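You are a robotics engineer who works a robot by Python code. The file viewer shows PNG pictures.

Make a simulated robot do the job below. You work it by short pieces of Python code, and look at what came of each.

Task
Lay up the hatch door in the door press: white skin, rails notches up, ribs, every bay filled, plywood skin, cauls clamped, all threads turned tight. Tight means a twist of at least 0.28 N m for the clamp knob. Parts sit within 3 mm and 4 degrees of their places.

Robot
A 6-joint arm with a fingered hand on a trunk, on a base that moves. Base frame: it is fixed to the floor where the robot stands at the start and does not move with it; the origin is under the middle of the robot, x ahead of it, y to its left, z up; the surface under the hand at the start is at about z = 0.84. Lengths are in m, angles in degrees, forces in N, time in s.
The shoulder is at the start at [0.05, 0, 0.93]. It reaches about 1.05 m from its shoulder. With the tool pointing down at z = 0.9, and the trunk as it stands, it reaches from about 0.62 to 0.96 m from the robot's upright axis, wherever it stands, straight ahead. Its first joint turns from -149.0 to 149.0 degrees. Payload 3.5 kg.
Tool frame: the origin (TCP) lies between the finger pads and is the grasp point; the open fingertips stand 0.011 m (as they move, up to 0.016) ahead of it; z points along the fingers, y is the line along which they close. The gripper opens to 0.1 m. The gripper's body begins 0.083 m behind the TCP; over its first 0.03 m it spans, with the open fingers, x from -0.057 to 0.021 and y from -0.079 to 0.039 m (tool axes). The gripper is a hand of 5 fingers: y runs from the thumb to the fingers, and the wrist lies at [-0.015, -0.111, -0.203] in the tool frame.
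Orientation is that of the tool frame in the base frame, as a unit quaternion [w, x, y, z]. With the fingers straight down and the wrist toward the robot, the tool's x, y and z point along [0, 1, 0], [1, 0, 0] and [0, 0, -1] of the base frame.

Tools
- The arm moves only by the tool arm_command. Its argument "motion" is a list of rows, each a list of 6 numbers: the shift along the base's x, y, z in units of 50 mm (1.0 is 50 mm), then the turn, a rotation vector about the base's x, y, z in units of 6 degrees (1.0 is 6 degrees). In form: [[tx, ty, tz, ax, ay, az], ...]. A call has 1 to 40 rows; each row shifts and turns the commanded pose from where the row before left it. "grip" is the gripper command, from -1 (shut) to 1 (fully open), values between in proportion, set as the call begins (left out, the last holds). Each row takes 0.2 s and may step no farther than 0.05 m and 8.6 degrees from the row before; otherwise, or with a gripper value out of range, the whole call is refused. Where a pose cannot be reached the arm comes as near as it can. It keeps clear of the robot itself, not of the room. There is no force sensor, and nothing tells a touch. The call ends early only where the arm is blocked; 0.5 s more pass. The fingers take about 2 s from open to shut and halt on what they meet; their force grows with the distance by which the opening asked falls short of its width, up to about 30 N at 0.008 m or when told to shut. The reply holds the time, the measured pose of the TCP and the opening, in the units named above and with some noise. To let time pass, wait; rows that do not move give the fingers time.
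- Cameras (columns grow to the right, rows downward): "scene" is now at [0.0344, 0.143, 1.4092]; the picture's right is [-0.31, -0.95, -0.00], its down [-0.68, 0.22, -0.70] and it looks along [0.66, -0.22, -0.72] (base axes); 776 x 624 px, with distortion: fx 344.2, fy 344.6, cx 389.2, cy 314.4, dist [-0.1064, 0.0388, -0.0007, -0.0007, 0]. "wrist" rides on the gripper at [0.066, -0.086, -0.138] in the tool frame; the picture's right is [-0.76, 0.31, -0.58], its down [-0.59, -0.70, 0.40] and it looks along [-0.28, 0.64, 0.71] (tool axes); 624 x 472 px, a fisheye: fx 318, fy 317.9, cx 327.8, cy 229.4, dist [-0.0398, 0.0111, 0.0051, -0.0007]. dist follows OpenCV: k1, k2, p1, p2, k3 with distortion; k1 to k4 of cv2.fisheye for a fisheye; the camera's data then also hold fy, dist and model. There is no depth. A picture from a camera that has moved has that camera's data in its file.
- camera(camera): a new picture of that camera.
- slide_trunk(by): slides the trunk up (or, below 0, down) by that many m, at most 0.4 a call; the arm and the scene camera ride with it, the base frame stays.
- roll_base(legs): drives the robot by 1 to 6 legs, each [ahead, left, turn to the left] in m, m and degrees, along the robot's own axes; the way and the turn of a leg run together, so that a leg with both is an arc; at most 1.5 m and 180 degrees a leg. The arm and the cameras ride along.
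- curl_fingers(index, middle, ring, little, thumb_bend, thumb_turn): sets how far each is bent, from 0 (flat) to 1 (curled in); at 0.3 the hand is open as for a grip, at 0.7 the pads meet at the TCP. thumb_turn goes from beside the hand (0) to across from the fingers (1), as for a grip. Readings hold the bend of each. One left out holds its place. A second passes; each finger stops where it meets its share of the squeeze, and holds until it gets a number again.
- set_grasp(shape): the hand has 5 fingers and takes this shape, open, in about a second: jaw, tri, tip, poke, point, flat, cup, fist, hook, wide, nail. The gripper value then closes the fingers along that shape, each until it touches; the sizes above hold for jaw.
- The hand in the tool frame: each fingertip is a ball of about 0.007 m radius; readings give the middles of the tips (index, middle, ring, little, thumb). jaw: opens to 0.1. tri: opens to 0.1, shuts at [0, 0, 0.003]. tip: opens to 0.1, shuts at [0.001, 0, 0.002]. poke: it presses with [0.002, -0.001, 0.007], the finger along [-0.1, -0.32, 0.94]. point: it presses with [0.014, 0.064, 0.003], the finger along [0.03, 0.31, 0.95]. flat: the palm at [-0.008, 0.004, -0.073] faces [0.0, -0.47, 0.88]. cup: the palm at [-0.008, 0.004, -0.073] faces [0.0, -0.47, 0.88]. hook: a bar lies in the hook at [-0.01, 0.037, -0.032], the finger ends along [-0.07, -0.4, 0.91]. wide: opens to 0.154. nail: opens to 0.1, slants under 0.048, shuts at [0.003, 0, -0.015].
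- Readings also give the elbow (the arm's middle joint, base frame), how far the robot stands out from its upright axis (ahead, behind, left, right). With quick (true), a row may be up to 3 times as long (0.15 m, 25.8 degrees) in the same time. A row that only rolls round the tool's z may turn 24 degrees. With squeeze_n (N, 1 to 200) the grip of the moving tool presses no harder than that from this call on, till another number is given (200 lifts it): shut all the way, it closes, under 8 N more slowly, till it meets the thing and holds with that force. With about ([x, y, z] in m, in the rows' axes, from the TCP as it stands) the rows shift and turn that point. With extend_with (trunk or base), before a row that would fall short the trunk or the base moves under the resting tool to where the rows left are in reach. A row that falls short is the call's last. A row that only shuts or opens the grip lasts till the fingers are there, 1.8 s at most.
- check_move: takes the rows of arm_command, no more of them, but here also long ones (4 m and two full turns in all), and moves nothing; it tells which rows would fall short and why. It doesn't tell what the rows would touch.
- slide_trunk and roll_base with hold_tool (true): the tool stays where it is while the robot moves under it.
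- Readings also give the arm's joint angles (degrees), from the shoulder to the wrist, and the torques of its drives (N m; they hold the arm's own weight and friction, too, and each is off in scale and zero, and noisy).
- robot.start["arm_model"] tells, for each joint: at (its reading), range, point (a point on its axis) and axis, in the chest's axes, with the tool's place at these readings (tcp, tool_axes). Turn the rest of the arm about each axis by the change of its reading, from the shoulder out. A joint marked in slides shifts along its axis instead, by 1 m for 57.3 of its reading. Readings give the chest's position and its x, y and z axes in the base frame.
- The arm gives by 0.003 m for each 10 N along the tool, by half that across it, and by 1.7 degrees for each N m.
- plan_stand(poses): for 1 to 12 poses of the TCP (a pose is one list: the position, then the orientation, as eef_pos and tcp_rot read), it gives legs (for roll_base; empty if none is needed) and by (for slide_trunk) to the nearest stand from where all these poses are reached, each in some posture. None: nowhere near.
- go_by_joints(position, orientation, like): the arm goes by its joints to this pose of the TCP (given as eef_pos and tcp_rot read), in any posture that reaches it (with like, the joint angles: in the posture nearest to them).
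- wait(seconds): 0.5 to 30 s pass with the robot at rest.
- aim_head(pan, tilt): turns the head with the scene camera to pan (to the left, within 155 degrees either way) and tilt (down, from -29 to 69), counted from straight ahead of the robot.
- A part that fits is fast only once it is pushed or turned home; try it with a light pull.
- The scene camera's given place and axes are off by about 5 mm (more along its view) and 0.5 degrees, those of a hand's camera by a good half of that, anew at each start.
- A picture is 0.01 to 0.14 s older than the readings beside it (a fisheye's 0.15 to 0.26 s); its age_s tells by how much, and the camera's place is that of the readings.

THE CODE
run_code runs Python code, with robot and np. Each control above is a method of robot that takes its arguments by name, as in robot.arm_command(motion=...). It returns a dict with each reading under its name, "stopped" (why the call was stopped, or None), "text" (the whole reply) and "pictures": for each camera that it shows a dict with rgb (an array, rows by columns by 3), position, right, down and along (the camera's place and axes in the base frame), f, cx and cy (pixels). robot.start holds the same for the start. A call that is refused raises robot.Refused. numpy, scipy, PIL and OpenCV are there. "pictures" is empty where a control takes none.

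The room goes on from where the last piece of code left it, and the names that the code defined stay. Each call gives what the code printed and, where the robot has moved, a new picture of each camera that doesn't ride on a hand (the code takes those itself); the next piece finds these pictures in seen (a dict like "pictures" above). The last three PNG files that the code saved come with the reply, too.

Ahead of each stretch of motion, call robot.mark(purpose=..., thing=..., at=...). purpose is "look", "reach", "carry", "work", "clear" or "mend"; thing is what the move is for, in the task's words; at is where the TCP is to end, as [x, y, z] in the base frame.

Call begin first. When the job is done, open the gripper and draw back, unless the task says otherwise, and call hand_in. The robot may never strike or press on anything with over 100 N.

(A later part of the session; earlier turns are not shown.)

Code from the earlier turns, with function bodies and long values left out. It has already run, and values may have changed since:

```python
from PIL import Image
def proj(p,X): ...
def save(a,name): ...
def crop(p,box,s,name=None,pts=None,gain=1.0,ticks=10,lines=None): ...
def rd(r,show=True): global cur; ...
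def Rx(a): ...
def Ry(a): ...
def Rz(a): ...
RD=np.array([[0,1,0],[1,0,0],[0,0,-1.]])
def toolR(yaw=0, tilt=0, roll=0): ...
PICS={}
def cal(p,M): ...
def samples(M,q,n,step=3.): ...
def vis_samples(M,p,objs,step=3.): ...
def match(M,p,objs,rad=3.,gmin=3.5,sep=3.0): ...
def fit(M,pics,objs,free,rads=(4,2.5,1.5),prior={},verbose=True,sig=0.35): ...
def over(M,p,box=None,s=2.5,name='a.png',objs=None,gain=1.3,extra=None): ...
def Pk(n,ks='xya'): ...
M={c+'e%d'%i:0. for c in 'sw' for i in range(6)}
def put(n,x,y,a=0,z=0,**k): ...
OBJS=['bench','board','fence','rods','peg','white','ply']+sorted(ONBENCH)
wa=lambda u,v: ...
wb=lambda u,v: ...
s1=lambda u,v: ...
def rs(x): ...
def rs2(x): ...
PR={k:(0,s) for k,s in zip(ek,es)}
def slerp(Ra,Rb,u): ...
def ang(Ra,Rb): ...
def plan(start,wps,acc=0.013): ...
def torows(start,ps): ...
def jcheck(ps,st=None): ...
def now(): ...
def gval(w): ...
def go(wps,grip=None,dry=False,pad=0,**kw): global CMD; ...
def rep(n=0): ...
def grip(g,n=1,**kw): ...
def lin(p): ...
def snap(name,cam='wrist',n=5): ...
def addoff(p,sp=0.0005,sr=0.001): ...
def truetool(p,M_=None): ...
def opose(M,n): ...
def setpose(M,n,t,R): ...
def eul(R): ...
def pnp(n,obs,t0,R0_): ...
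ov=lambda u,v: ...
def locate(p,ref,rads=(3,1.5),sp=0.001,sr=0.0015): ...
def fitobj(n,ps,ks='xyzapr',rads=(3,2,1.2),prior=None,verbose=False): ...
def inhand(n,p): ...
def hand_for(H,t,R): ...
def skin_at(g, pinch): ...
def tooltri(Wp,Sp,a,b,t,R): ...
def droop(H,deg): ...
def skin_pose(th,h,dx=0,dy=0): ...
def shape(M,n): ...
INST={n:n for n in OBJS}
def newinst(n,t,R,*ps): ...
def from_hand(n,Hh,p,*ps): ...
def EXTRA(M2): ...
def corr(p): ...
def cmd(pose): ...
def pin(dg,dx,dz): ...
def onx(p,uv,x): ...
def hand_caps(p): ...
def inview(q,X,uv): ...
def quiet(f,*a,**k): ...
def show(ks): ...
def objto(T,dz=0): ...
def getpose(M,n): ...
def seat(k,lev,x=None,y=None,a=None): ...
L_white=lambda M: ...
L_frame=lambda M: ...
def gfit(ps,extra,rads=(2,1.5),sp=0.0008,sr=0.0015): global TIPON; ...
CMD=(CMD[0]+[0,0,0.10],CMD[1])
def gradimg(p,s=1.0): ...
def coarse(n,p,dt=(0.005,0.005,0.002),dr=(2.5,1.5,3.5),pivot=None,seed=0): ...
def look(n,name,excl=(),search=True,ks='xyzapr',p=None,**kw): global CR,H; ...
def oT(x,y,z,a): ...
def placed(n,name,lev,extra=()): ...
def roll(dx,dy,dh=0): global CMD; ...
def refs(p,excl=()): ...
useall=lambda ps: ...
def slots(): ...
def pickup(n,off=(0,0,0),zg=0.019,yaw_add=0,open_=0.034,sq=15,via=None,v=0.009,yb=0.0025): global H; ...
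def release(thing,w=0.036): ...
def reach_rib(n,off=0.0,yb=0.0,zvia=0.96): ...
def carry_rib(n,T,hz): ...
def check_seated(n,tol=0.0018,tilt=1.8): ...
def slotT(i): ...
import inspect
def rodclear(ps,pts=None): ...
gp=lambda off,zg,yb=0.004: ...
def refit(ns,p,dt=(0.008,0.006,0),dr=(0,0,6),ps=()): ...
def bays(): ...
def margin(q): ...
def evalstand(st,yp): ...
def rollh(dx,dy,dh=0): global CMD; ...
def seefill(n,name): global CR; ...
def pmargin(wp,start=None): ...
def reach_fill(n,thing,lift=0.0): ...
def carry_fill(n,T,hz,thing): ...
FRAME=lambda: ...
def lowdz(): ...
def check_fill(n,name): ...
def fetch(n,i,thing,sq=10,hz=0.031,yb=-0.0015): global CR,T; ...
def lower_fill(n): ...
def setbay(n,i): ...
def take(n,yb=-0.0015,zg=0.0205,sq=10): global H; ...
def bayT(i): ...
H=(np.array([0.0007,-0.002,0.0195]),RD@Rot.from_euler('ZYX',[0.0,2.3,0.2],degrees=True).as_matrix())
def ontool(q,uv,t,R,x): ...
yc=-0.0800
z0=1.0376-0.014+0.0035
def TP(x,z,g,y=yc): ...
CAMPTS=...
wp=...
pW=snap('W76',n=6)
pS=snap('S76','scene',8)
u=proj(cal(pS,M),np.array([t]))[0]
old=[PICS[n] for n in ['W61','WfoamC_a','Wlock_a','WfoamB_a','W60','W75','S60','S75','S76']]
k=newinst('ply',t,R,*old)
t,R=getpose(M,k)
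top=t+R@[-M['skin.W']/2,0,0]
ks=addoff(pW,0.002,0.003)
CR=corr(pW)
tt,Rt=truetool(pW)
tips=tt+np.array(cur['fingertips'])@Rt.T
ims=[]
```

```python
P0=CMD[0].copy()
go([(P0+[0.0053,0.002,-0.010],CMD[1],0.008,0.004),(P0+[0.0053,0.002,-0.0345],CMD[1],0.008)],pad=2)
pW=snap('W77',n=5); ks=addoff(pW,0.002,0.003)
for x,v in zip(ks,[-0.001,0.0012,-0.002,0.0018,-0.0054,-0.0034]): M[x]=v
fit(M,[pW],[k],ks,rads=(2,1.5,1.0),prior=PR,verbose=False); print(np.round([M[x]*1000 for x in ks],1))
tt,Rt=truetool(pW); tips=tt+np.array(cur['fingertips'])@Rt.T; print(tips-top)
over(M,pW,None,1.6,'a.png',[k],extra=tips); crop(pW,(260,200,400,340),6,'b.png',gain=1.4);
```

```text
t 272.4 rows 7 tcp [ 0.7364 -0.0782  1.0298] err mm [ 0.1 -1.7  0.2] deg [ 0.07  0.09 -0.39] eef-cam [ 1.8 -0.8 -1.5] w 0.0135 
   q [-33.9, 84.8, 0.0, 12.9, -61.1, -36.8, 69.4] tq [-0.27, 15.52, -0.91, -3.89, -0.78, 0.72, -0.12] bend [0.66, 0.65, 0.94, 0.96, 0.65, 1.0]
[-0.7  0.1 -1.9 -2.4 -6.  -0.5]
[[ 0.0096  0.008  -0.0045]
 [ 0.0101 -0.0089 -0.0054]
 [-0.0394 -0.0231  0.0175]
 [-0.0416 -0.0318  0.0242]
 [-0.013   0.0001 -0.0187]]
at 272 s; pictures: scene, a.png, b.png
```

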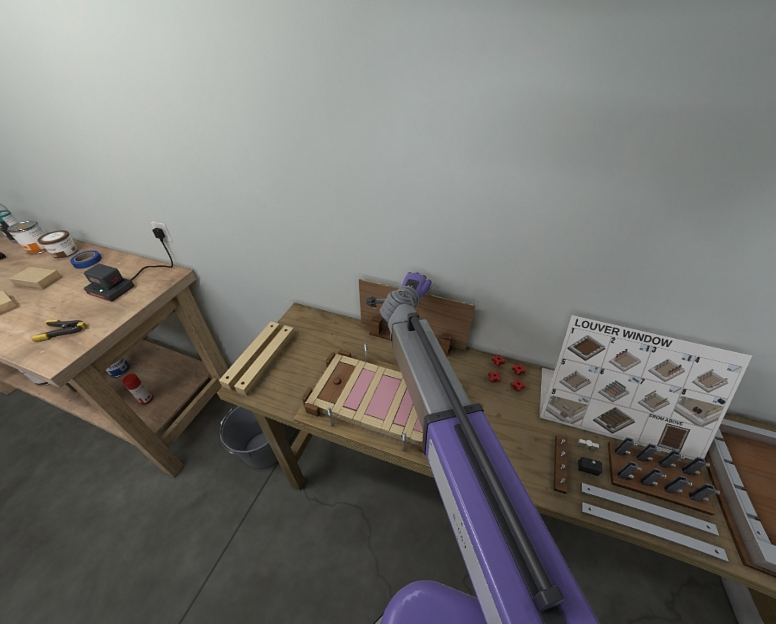

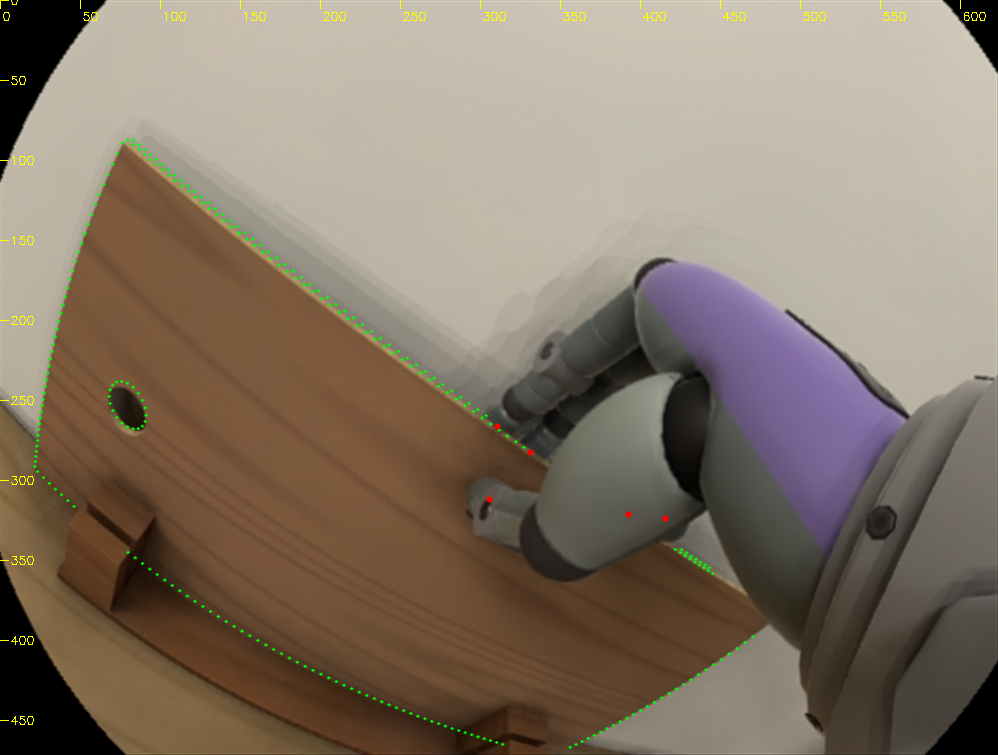

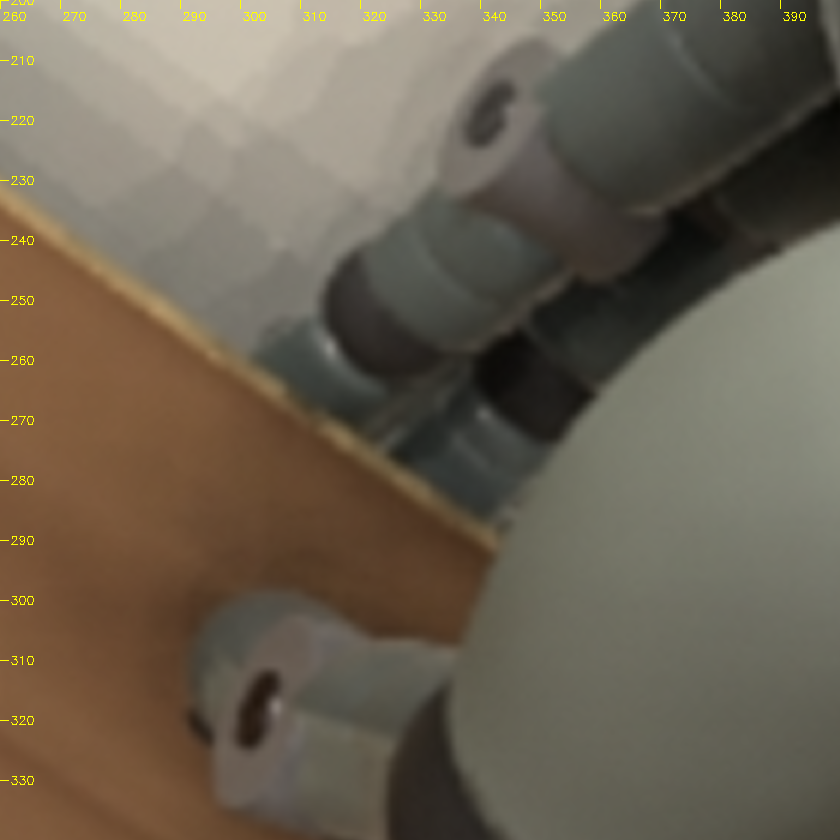

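```python
P0=CMD[0].copy()
go([(P0+[-0.005,0,-0.0035],Ry(8)@CMD[1],0.012)])
grip(-1,squeeze_n=200); grip(-1,n=1)
pW=snap('W78',n=5); save(pW['rgb'],'w.png'); crop(pW,(260,200,400,340),6,'b.png',gain=1.4);
```

```text
t 273.7 rows 4 tcp [ 0.7318 -0.0794  1.0262] err mm [ 0.5 -2.9  0.1] deg [-0.22  0.19 -0.49] eef-cam [ 0.9  0.7 -0. ] w 0.0134 
   q [-33.3, 86.8, 0.0, 13.4, -47.5, -41.3, 57.4] tq [0.2, 15.67, -1.16, -0.55, -0.94, 0.97, -0.18] bend [0.65, 0.66, 0.94, 0.96, 0.65, 1.0]
t 275.1 rows 1 tcp [ 0.7327 -0.079   1.0234] err mm [ 1.4 -2.5 -2.7] deg [ 0.02  0.78 -0.49] eef-cam [-0.8  0.1  1.4] w 0.0003 
   q [-33.2, 86.9, 0.0, 13.4, -46.5, -41.6, 56.7] tq [-0.74, 17.14, -0.74, -1.06, -1.07, 1.4, -0.16] bend [0.69, 0.7, 0.97, 1.0, 0.7, 1.0]
   tips [[0.0097, 0.0094, 0.0028], [-0.0083, 0.0072, 0.0034], [-0.0228, -0.0191, -0.0474], [-0.0311, -0.0172, -0.0554], [0.0008, -0.0058, 0.0008]]
t 275.7 rows 1 tcp [ 0.7328 -0.0789  1.0233] err mm [ 1.5 -2.4 -2.8] deg [ 0.01  0.82 -0.45] eef-cam [-0.7  0.   1.5] w 0.0003 
   q [-33.2, 86.9, 0.0, 13.4, -46.5, -41.6, 56.6] tq [-0.36, 16.92, -1.07, -1.14, -1.21, 1.57, -0.11] bend [0.69, 0.7, 1.0, 1.0, 0.7, 1.0]
   tips [[0.0097, 0.0094, 0.0028], [-0.0083, 0.0072, 0.0034], [-0.0223, -0.0201, -0.0524], [-0.0323, -0.0174, -0.0606], [0.0008, -0.0058, 0.0008]]
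at 276 s; pictures: scene, w.png, b.png
```

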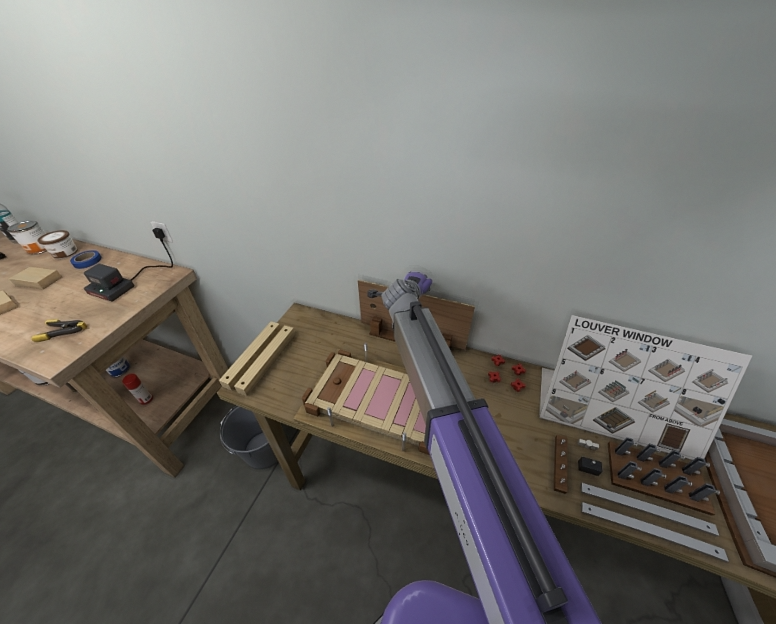

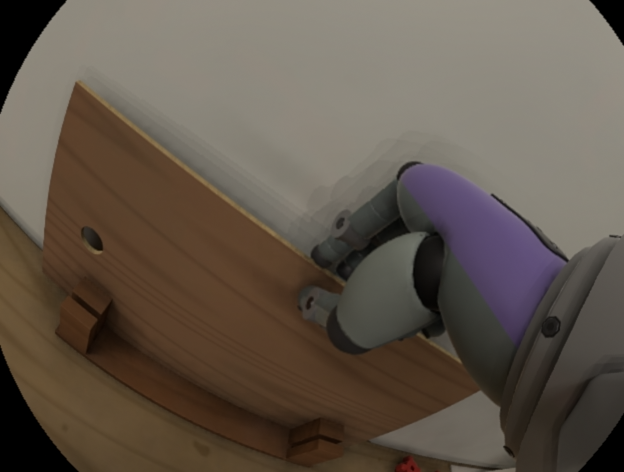

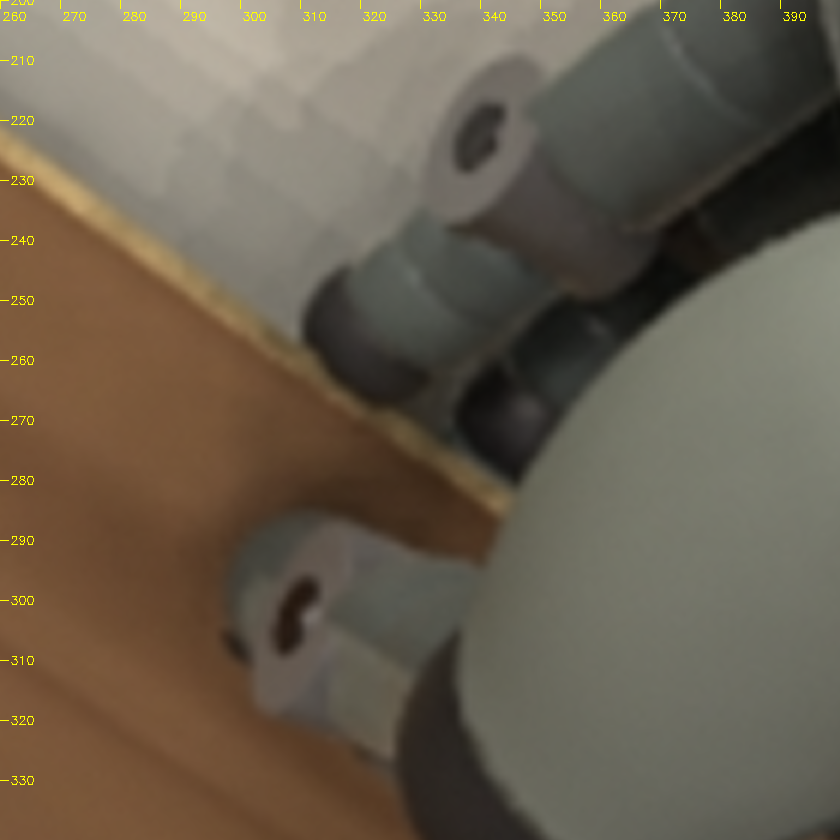

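```python
ks=addoff(pW,0.002,0.003)
for x,v in zip(ks,[-0.0008,0.0006,-0.001,0.0,-0.004,-0.002]): M[x]=v
t,R=getpose(M,INST['ply']); k=newinst('ply',t,R,pW)
W_,L_,T_=M['skin.W']/2,M['skin.L']/2,M['skin.T']/2
print(t+R@[-W_,L_,-T_],t+R@[-W_,L_,T_]); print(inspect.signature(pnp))
ims=[crop(pW,b,8,gain=1.5,ticks=5) for b in [(60,65,110,115),(20,245,70,295),(68,215,118,265),(345,415,395,465),(440,365,490,415)]]
save(np.vstack([np.hstack(ims[:3]),np.hstack(ims[3:]+[ims[0]*0])]),'a.png')
```

```text
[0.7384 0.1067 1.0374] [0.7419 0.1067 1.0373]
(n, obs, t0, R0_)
at 276 s; pictures: a.png
```

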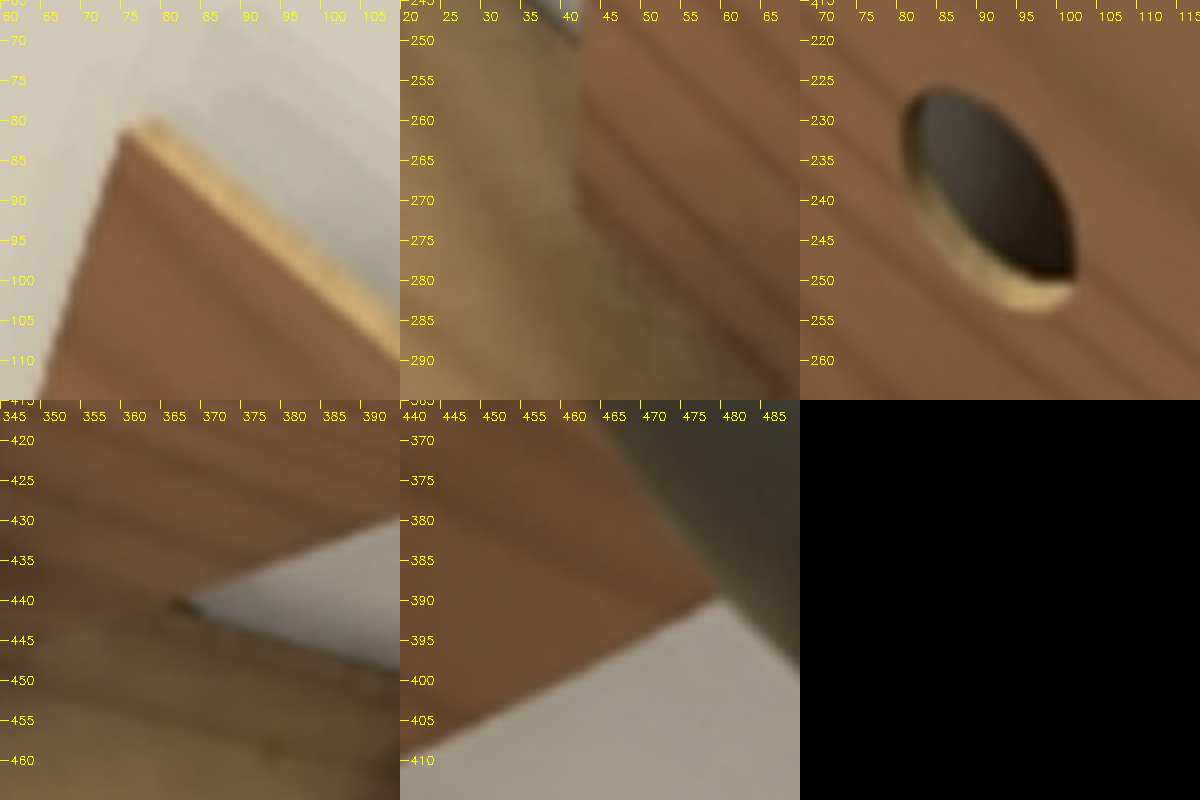

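```python
pnp(k,[(pW,(-W_,L_,-T_),(75.5,81.5)),(pW,(W_,L_,-T_),(41.7,270.5)),(pW,(0,M['skin.hy'],-T_),(91.5,239.7)),(pW,(W_,-L_,-T_),(350,445))],t,R)
fitobj(k,[pW],'xyzapr',rads=(3,2,1.2,1.0))
def skininfo(k,p):
    t,R=getpose(M,k); tt,Rt=truetool(p); tips=(tt+np.array(p['st']['fingertips'])[[0,1,4]]@Rt.T-t)@R
    print('top',(t+R@[-W_,0,0]).round(4),'bottom',(t+R@[W_,0,0]).round(4),'x axis',R[:,0].round(4),'y axis',R[:,1].round(4))
    print('tips: depth, along, normal',np.c_[tips[:,0]+W_,tips[:,1:]].round(4).tolist())
skininfo(k,pW); over(M,pW,None,1.6,'a.png',[k])
```

```text
pnp [-0.5 -0.9  1.3  1.7  0.4 -0.5 -1.2  0.1]
ply@1 [ 0.7356 -0.0794  0.9414] eul [-1.77 88.62 -1.77] sd [0.13 0.33 0.17 0.09 0.12 0.08]
top [ 0.7333 -0.0793  1.0358] bottom [ 0.7378 -0.0794  0.8469] x axis [ 0.0241 -0.0007 -0.9997] y axis [ 0.      1.     -0.0007]
tips: depth, along, normal [[0.012, 0.0103, 0.0084], [0.0134, -0.0077, 0.0064], [0.0159, 0.0016, -0.0065]]
at 276 s; pictures: a.png
```

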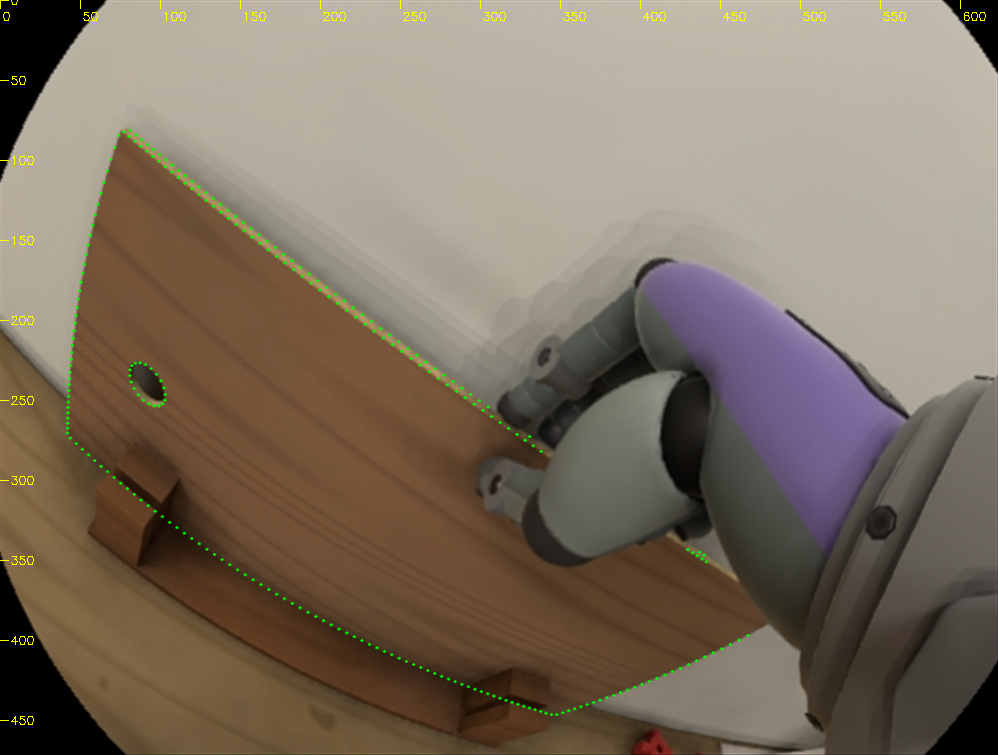

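```python
robot.mark(purpose="carry",thing="plywood skin",at=[0.356,yc,0.90])
P0=CMD[0].copy(); R0=CMD[1].copy()
def rel(dx,dz,g): return (P0+[dx,0,dz],Ry(24-g)@R0)
wp=[rel(0.001,0.014,24)+(0.008,0.006),rel(-0.003,0.031,22)+(0.009,0.006),rel(-0.010,0.041,17.5)+(0.011,0.006),rel(-0.021,0.051,15)+(0.013,0.008),rel(-0.045,0.072,16)+(0.018,0.015),
    rel(-0.10,0.102,34)+(0.025,0.03),rel(-0.205,0.092,62)+(0.025,)]
print(pmargin(wp)); go(wp,pad=3); print(cur['fingertips'])
pW=snap('W79',n=5); pS=snap('S79','scene',6); save(pW['rgb'],'w.png')
```

```text
(np.float64(11.141115290609598), np.float64(0.15277459000318216), 19)
t 280.9 rows 22 tcp [ 0.5266 -0.0799  1.1173] err mm [ 0.3 -3.4 -0.8] deg [ 0.35  0.23 -0.38] eef-cam [1.1 0.  0.6] w 0.0015 
   q [-48.7, 80.0, 0.0, 2.7, -109.3, -52.3, 110.3] tq [-0.4, 12.41, -0.7, -8.29, -1.47, -0.55, -0.05] bend [0.7, 0.71, 1.0, 1.0, 0.7, 1.0]
[[0.0061, 0.0078, 0.0019], [-0.0085, 0.0048, 0.0019], [-0.023, -0.0199, -0.0548], [-0.0324, -0.0173, -0.0624], [0.002, -0.0061, 0.0016]]
at 281 s; pictures: scene, w.png
```

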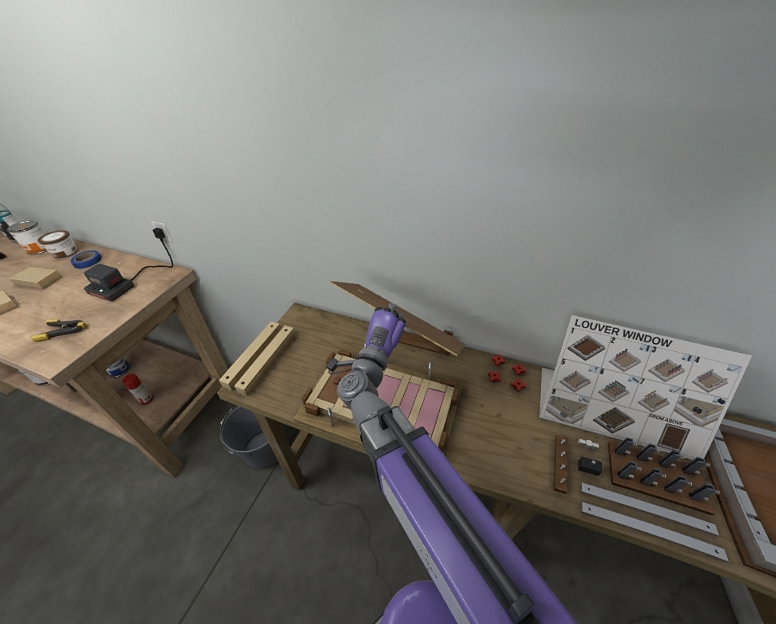

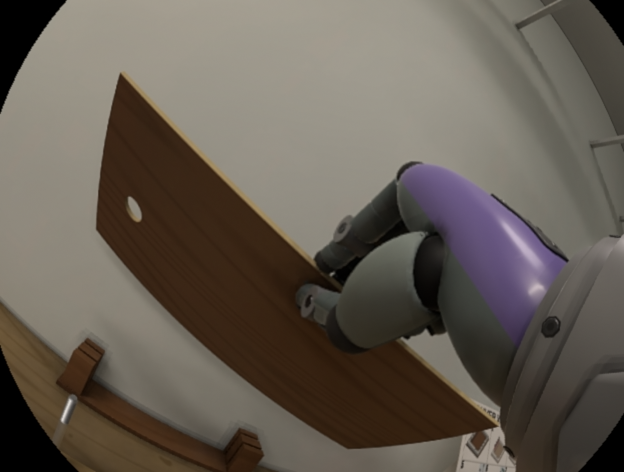

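```python
def plyfit(p,obs,ps=(),H0=None):
    global H
    H0=H0 or H
    k=from_hand('ply',H0,p,*ps); t,R=getpose(M,k)
    if obs: pnp(k,[(p,X,uv) for X,uv in obs],t,R)
    fitobj(k,[p]+list(ps),'xyzapr',rads=(3,2,1.2,1.0)); H=inhand(k,p); skininfo(k,p); print('H',H[0],eul(RD@H[1]@Ry(-90))); return k
H=inhand(k,PICS['W78'])
ks=addoff(pW,0.002,0.003)
for x,v in zip(ks,[-0.0005,0.0006,-0.001,0.0,-0.002,-0.001]): M[x]=v
k=plyfit(pW,[((-W_,L_,-T_),(120.5,74)),((W_,L_,-T_),(97,229)),((0,M['skin.hy'],-T_),(133.5,209)),((W_,-L_,-T_),(351,448)),((-W_,-L_,-T_),(497,427))])
over(M,pW,None,1.6,'a.png',[k]); pS['objs']=list(OBJS); locate(pS,refs(pS,('ply',)),sp=0.003,sr=0.003); over(M,pS,(310,260,490,400),5.5,'b.png',[k])
print(eul(getpose(M,k)[1]))
```

```text
pnp [-0.7 -0.4  0.8  0.2  0.8  0.7 -2.3 -0.1  1.3 -0.4]
ply@2 [ 0.5912 -0.0825  1.0678] eul [-2.75 37.47 11.03] sd [0.17 0.25 0.05 0.08 0.04 0.02]
top [ 0.5163 -0.0789  1.1253] bottom [ 0.6661 -0.0861  1.0103] x axis [ 0.7928 -0.0381 -0.6084] y axis [0.1634 0.9748 0.1519]
tips: depth, along, normal [[0.0135, 0.0074, 0.0056], [0.0145, -0.0075, 0.0058], [0.0156, 0.0005, -0.007]]
H [-0.0028 -0.0123  0.0804] [-12.3    8.72  -3.99]
S79 off mm [ 0.9  0.2 -0.7 -0.  -0.2 -0.1]
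[-2.75 37.47 11.03]
at 281 s; pictures: a.png, b.png
```

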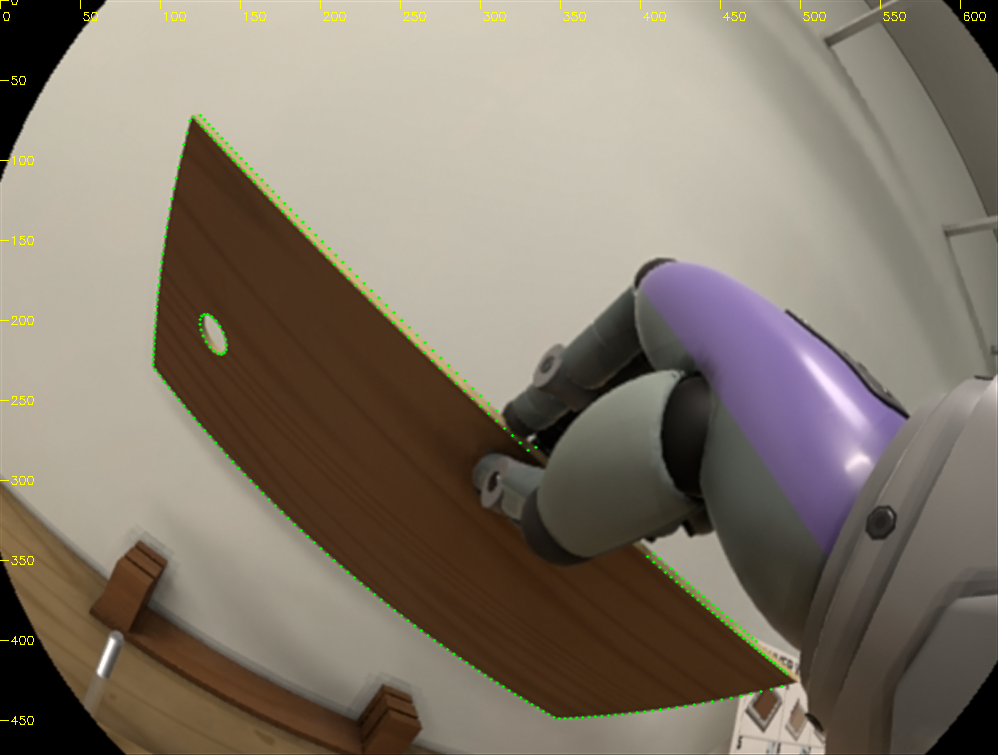

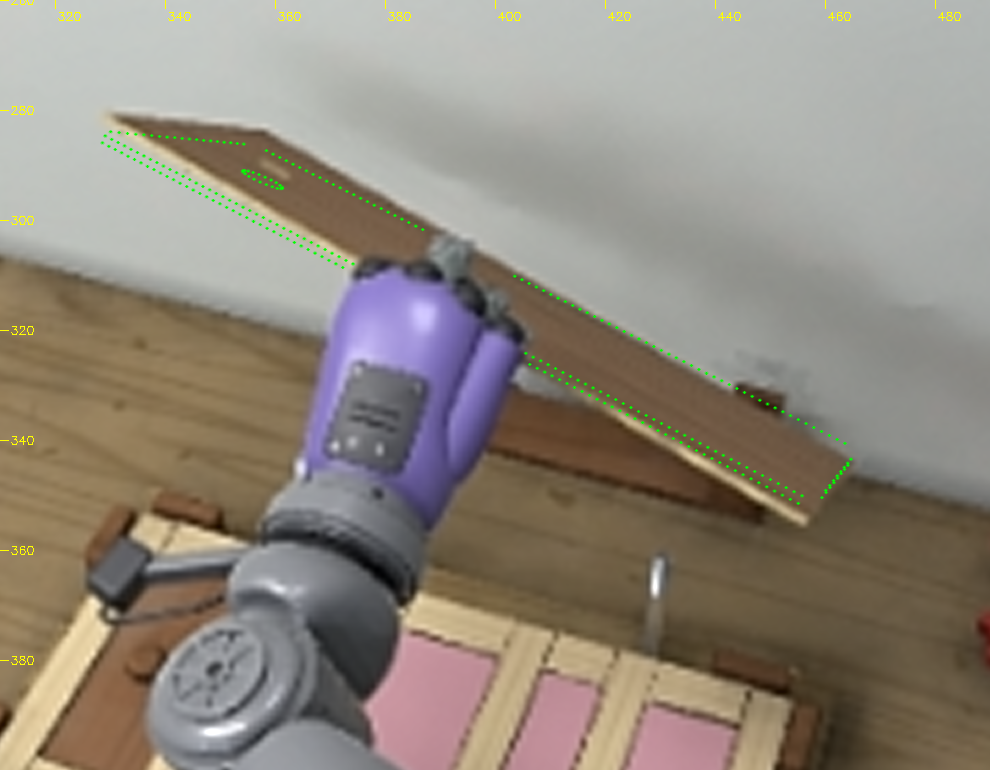

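```python
for i in range(2):
    pW=snap('W80_%d'%i,n=2); pS=snap('S80_%d'%i,'scene',3)
    locate(pS,refs(pS,('ply',)),sp=0.003,sr=0.003)
    ks=addoff(pW,0.002,0.003)
    for x,v in zip(ks,[-0.0005,0.0006,-0.001,0.0,-0.002,-0.001]): M[x]=v
    k=from_hand('ply',H,pW,pS); coarse(k,pW,dt=(0.002,0.002,0.002),dr=(5,3,3),pivot=truetool(pW)[0]); fitobj(k,[pW],'xyzapr',rads=(3,2,1.2,1.0)); H=inhand(k,pW); print('H',H[0],eul(RD@H[1]@Ry(-90)),pW['st'].get('time_s'))
over(M,pW,None,1.6,'a.png',[k]); over(M,pS,(310,260,490,400),5.5,'b.png',[k])
```

```text
S80_0 off mm [ 0.8  0.3 -0.7 -0.1 -0.2 -0.1]
coarse [ 1.3 -0.3  0.9] [ 0.1 -0.   0. ] -4.52 -4.55
ply@3 [ 0.5912 -0.0825  1.0678] eul [-2.75 37.47 11.03] sd [0.17 0.25 0.05 0.08 0.04 0.02]
H [-0.0028 -0.0123  0.0804] [-12.3    8.72  -3.99] 280.9
S80_1 off mm [ 0.9  0.2 -0.7 -0.1 -0.2 -0. ]
coarse [ 1.2 -0.3  0.9] [ 0.1 -0.   0. ] -4.55 -4.59
ply@4 [ 0.5912 -0.0825  1.0678] eul [-2.75 37.47 11.03] sd [0.17 0.25 0.05 0.08 0.04 0.02]
H [-0.0028 -0.0123  0.0804] [-12.3    8.72  -3.99] 280.9
at 281 s; pictures: a.png, b.png
```

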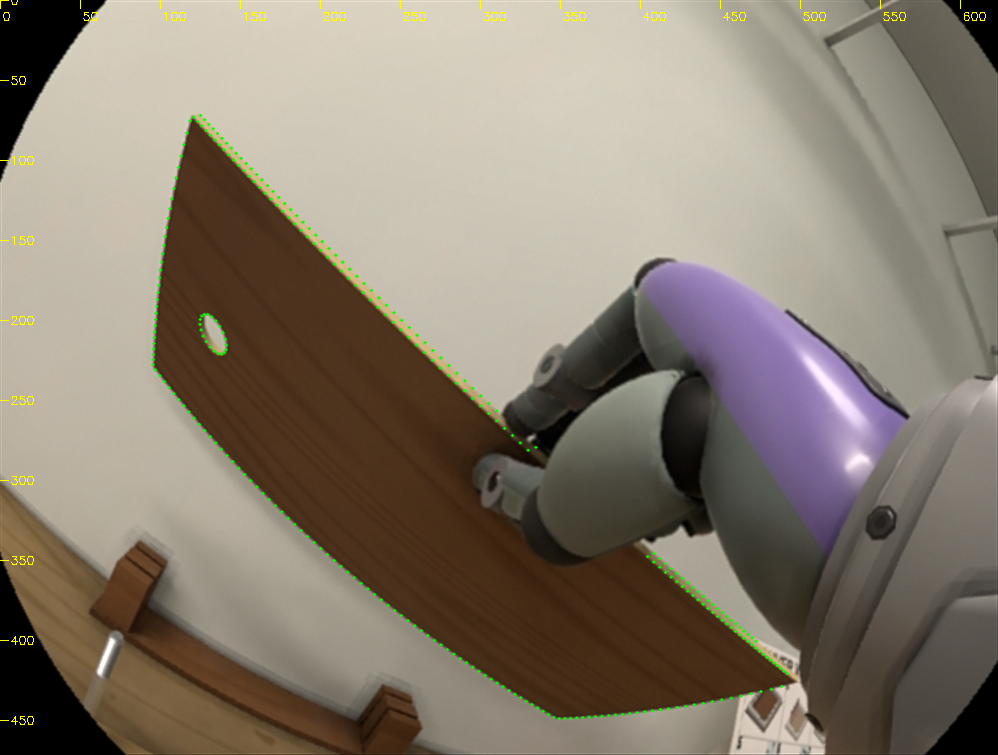

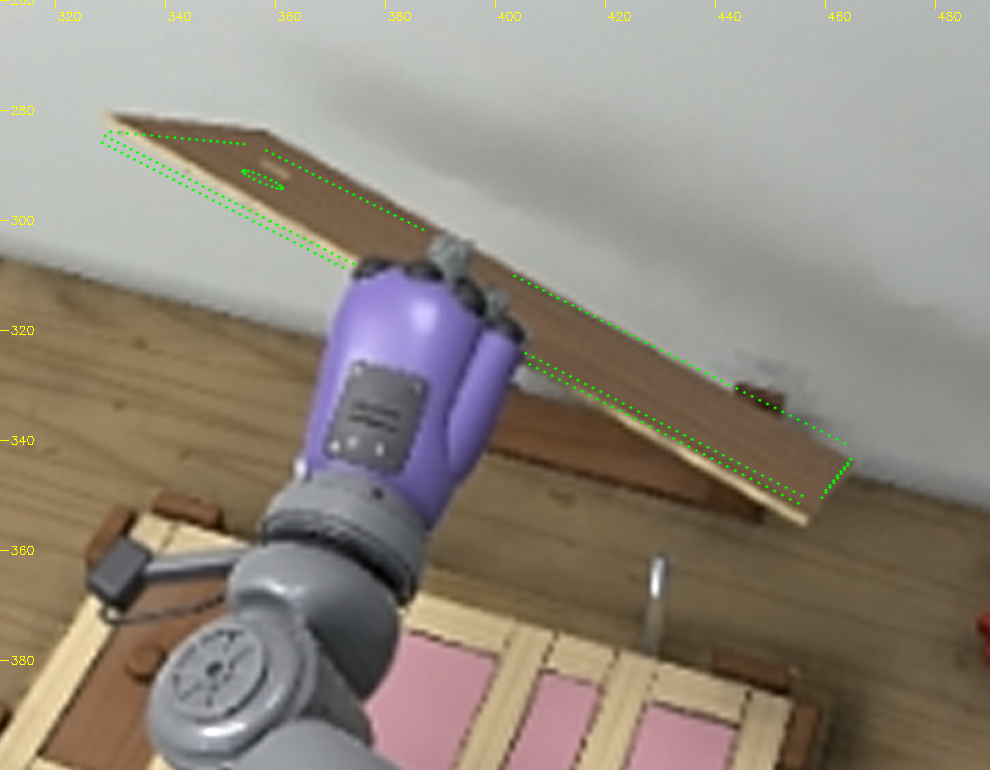

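```python
r=rd(robot.wait(seconds=1.2),False); print(cur['fingertips'])
def plylook(name,dr=(6,4,4),scene=True,wref=False):
    global H,CR,pW,pS
    pW=snap('W'+name,n=3); pS=snap('S'+name,'scene',5)
    locate(pS,refs(pS,('ply',)),sp=0.003,sr=0.003)
    ks=addoff(pW,0.001,0.002)
    k=from_hand('ply',H,pW,pS); coarse(k,pW,dt=(0.002,0.002,0.002),dr=dr,pivot=truetool(pW)[0]); fitobj(k,[pW],'xyzapr',rads=(3,2,1.2,1.0)); H=inhand(k,pW); print('H',H[0],eul(RD@H[1]@Ry(-90)),pW['st'].get('time_s')); skininfo(k,pW)
    over(M,pW,None,1.6,'a.png',[k]); u=proj(cal(pS,M),np.array([getpose(M,k)[0]]))[0].round(); over(M,pS,(u[0]-90,u[1]-60,u[0]+90,u[1]+80),5.5,'b.png',[k]); return k
k=plylook('81')
```

```text
[[0.0059, 0.0079, 0.0016], [-0.0093, 0.0038, 0.0021], [-0.023, -0.0199, -0.0548], [-0.0324, -0.0173, -0.0624], [0.0021, -0.0055, 0.0012]]
S81 off mm [ 0.8  0.2 -0.7 -0.1 -0.2 -0. ]
coarse [ 1.9 -1.4  1.3] [6.  1.2 2.3] -1.0 -2.99
ply@5 [ 0.5866 -0.0798  1.0676] eul [-0.51 37.85 19.36] sd [2.44 1.11 0.36 0.24 0.36 0.08]
H [ 0.0001 -0.0154  0.0764] [-19.4    8.96  -3.48] 282.1
top [ 0.512  -0.0792  1.1256] bottom [ 0.6612 -0.0805  1.0096] x axis [ 0.7895 -0.007  -0.6137] y axis [0.2118 0.9416 0.2618]
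tips: depth, along, normal [[0.0168, 0.0085, 0.0081], [0.018, -0.0072, 0.0094], [0.0186, 0.0005, -0.0032]]
at 282 s; pictures: scene, a.png, b.png
```

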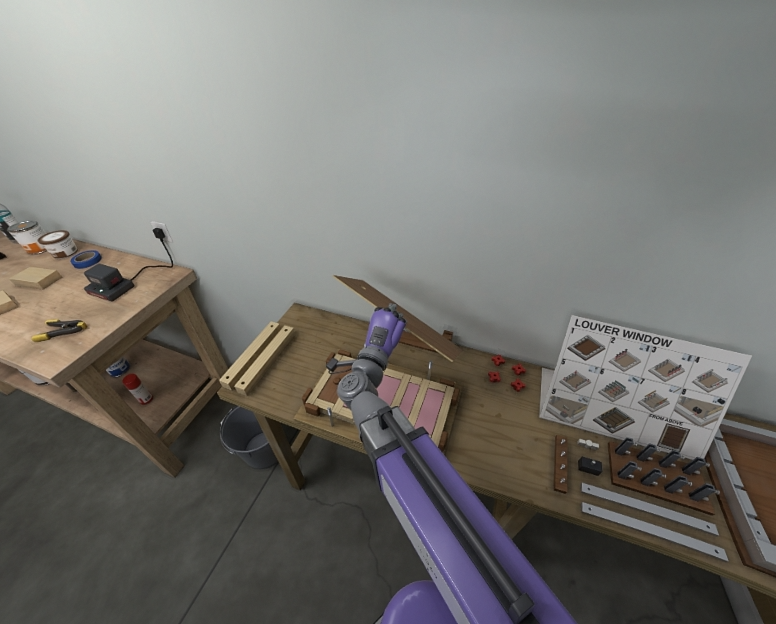

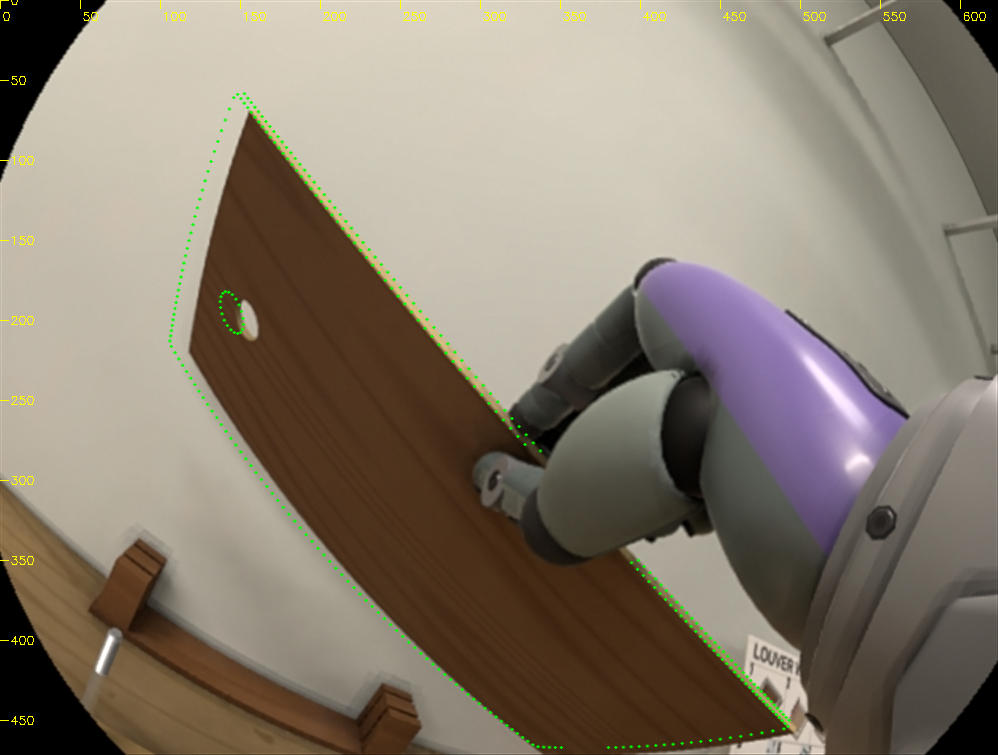

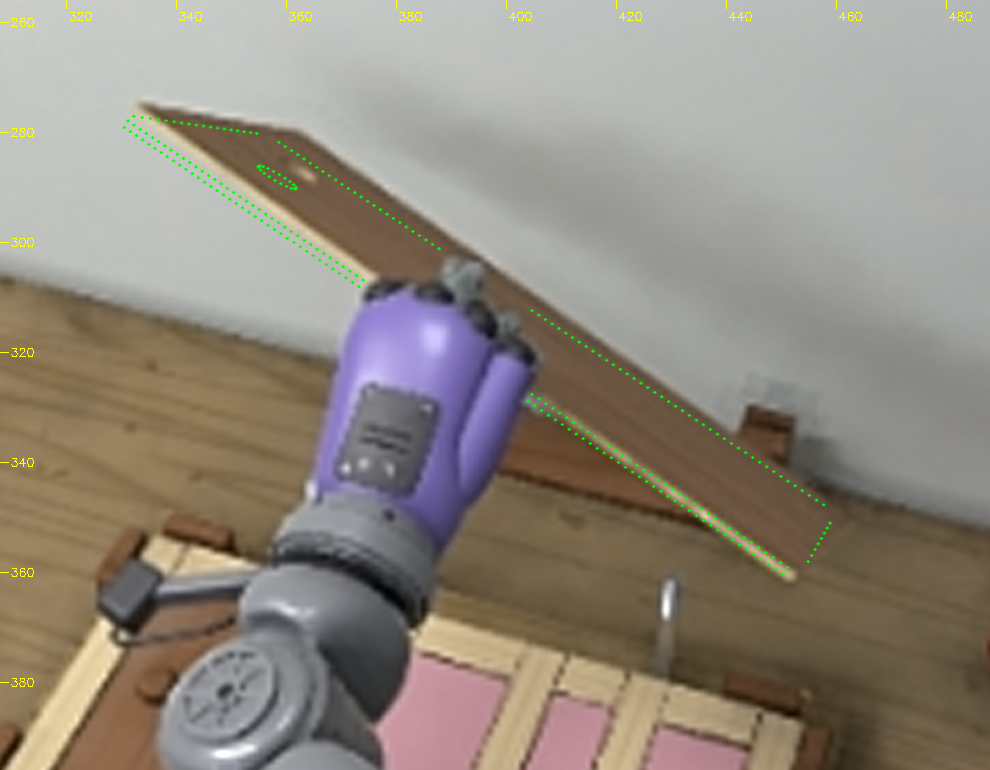

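```python
H=inhand('ply@4',PICS['W80_1'])
t,R=getpose(M,k)
pnp(k,[(pW,X,uv) for X,uv in [((-W_,L_,-T_),(156,70.5)),((W_,L_,-T_),(118,220)),((0,M['skin.hy'],-T_),(154.5,200.5)),((-W_,-L_,-T_),(497,459))]],t,R)
fitobj(k,[pW],'xyzapr',rads=(4,3,2,1.2,1.0)); H=inhand(k,pW); print('H',H[0],eul(RD@H[1]@Ry(-90))); skininfo(k,pW)
over(M,pW,None,1.6,'a.png',[k]); over(M,pS,(310,260,490,400),5.5,'b.png',[k])
M3=dict(M); fit(M3,[pS],[k],Pk(k,'apr'),rads=(2,1.5,1),verbose=False,prior={}); print(eul(getpose(M3,k)[1]),eul(getpose(M,k)[1]))
crop(pW,(270,200,400,340),7,'c.png',gain=1.8);
```

```text
pnp [ 0.  -0.8  0.5  0.8 -0.2  0.1 -0.3 -0.1]
ply@5 [ 0.5909 -0.0839  1.0681] eul [-3.58 38.2  20.09] sd [0.19 0.24 0.08 0.08 0.04 0.02]
H [-0.0039 -0.0128  0.08  ] [-22.     8.25  -6.26]
top [ 0.5168 -0.0793  1.1265] bottom [ 0.665  -0.0885  1.0097] x axis [ 0.7843 -0.0491 -0.6184] y axis [0.2706 0.9241 0.2699]
tips: depth, along, normal [[0.0133, 0.0081, 0.0042], [0.0152, -0.0074, 0.0061], [0.0154, -0.0003, -0.0068]]
[-6.34 37.47 16.71] [-3.58 38.2  20.09]
at 282 s; pictures: a.png, b.png, c.png
```

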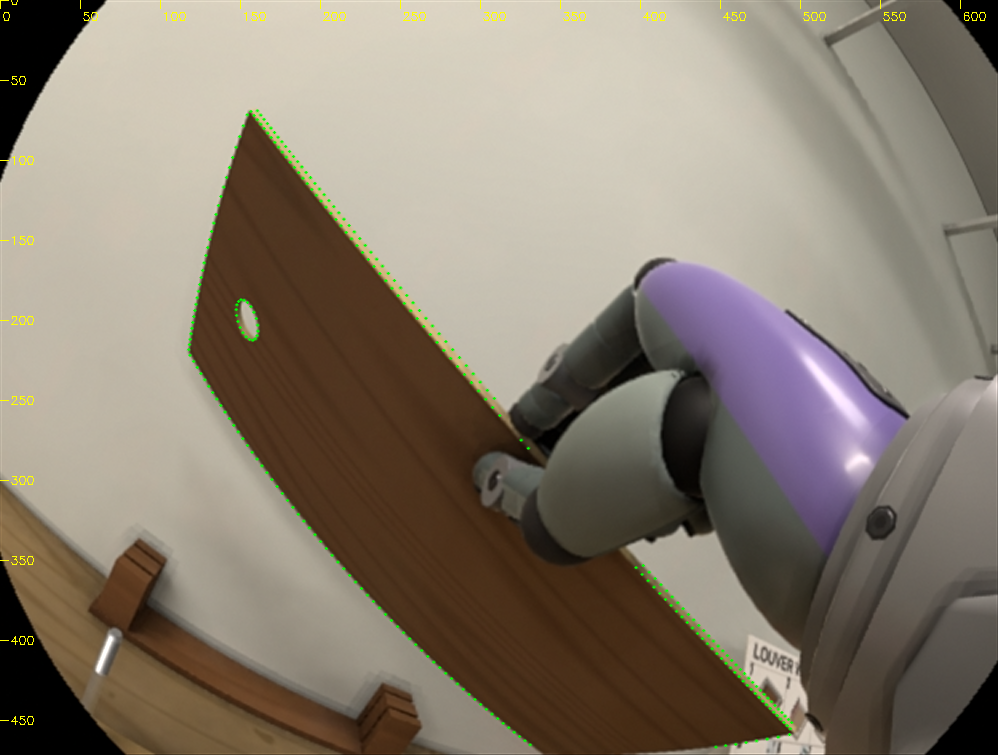

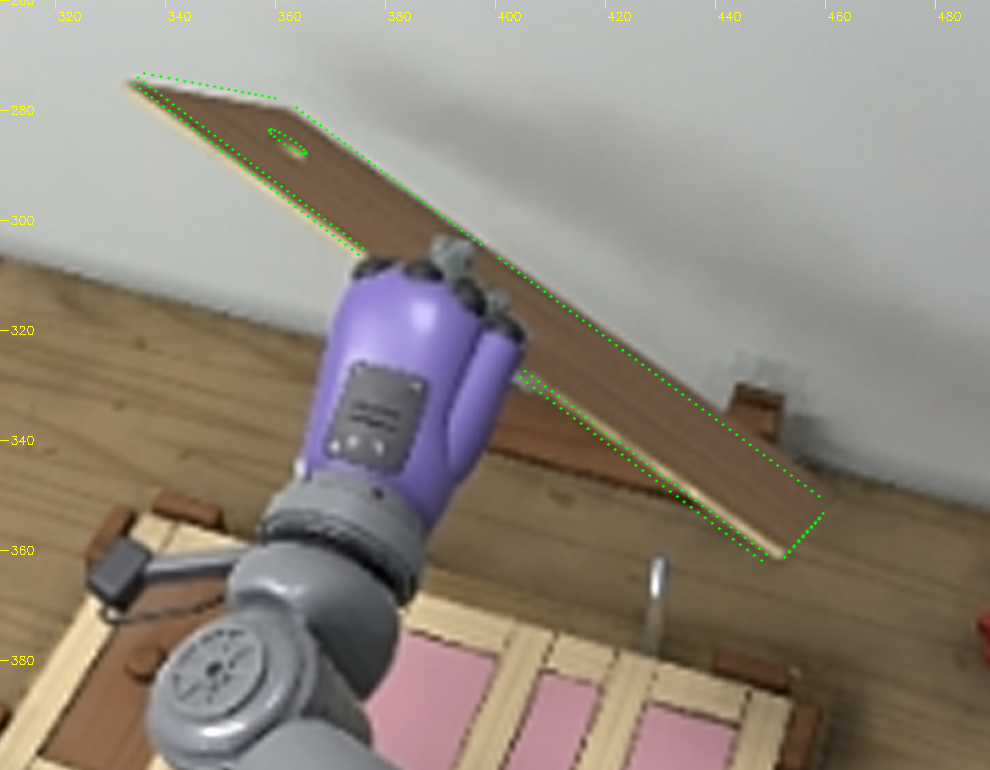

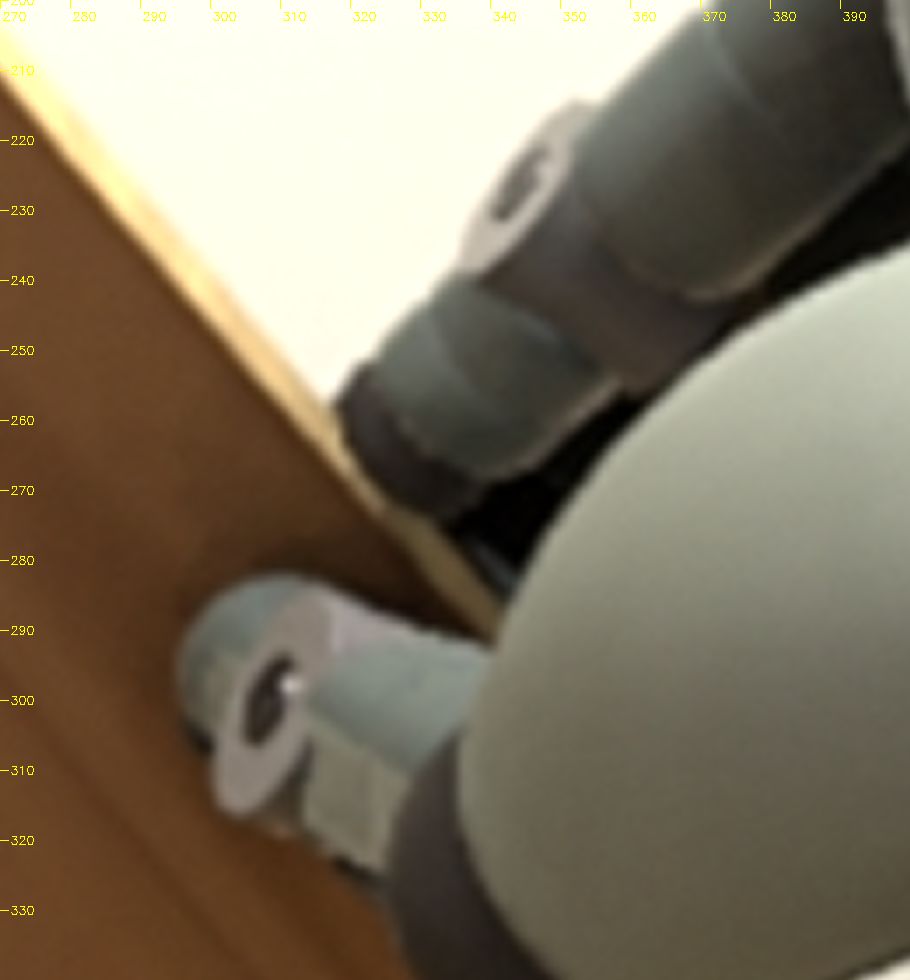

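```python
Ha=inhand('ply@4',PICS['W80_1']); Hb=H
H=((Ha[0]+Hb[0])/2,slerp(Ha[1],Hb[1],0.5)); H=droop(H,2.0); print(eul(RD@H[1]@Ry(-90)),H[0])
DC=np.array([0.4524,-0.0800])
def plyT(xe,ze,th,y=None,a=0.0,roll=0.0):
    """near edge's middle (mid-plane) at xe, ze; slope th"""
    R=Rz(a)@Ry(th)@Rx(roll); return np.array([xe,DC[1] if y is None else y,ze])+R@[W_,0,0],R
CR=(np.array([-0.001,0.0025,0.001]),Rz(0.4))
wp=[cmd(hand_for(H,*plyT(0.405,1.065,20)))+(0.022,0.04),cmd(hand_for(H,*plyT(0.356,0.975,12)))+(0.014,)]
ps=plan(CMD,wp); print(pmargin(wp),rodclear(ps,CAMPTS),wp[-1][0],eul(wp[-1][1]@RD.T))
assert rodclear(ps,CAMPTS)>0.01
go(wp,pad=6); print(cur['fingertips'])
k=plylook('82',dr=(8,5,5))
```

```text
[-17.34  10.52  -5.16] [-0.0026 -0.0152  0.0799]
(np.float64(0.337145239238957), np.float64(0.04259689453925352), 14) 0.0639060749420151 [ 0.3676 -0.0778  0.9722] [ 90.59 -73.67 -84.91]
t 286.1 rows 20 tcp [ 0.3689 -0.0804  0.9705] err mm [ 1.3 -2.6 -1.7] deg [ 0.16  0.34 -0.07] eef-cam [-0.  -1.  -0.4] w 0.0019 
   q [-57.6, 50.5, 0.0, 2.4, -146.7, -82.3, 130.1] tq [-0.92, 9.96, -0.99, -27.03, -0.98, -1.49, -0.03] bend [0.7, 0.71, 1.0, 1.0, 0.7, 1.0]
[[0.0061, 0.0066, 0.0015], [-0.0085, 0.0064, 0.0019], [-0.023, -0.0199, -0.0548], [-0.0316, -0.017, -0.0629], [-0.0009, -0.0062, 0.0009]]
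S82 off mm [ 2.1  1.6  0.6 -2.3 -0.1  1.3]
coarse [-1.1  1.9 -2. ] [-8.  -1.  -3.8] -0.83 -3.82
ply@6 [ 0.449  -0.0831  0.9553] eul [ -1.54  11.53 -10.05] sd [0.16 0.27 0.06 0.08 0.04 0.04]
H [-0.0062 -0.0151  0.0799] [-7.33 10.77 -5.25] 286.1
top [ 0.3564 -0.0806  0.9742] bottom [ 0.5415 -0.0855  0.9364] x axis [ 0.9795 -0.0264 -0.1999] y axis [-0.0084  0.9852 -0.1709]
tips: depth, along, normal [[0.0127, 0.0075, 0.0049], [0.0141, -0.0069, 0.0066], [0.0151, -0.0008, -0.0068]]
at 286 s; pictures: scene, a.png, b.png
```

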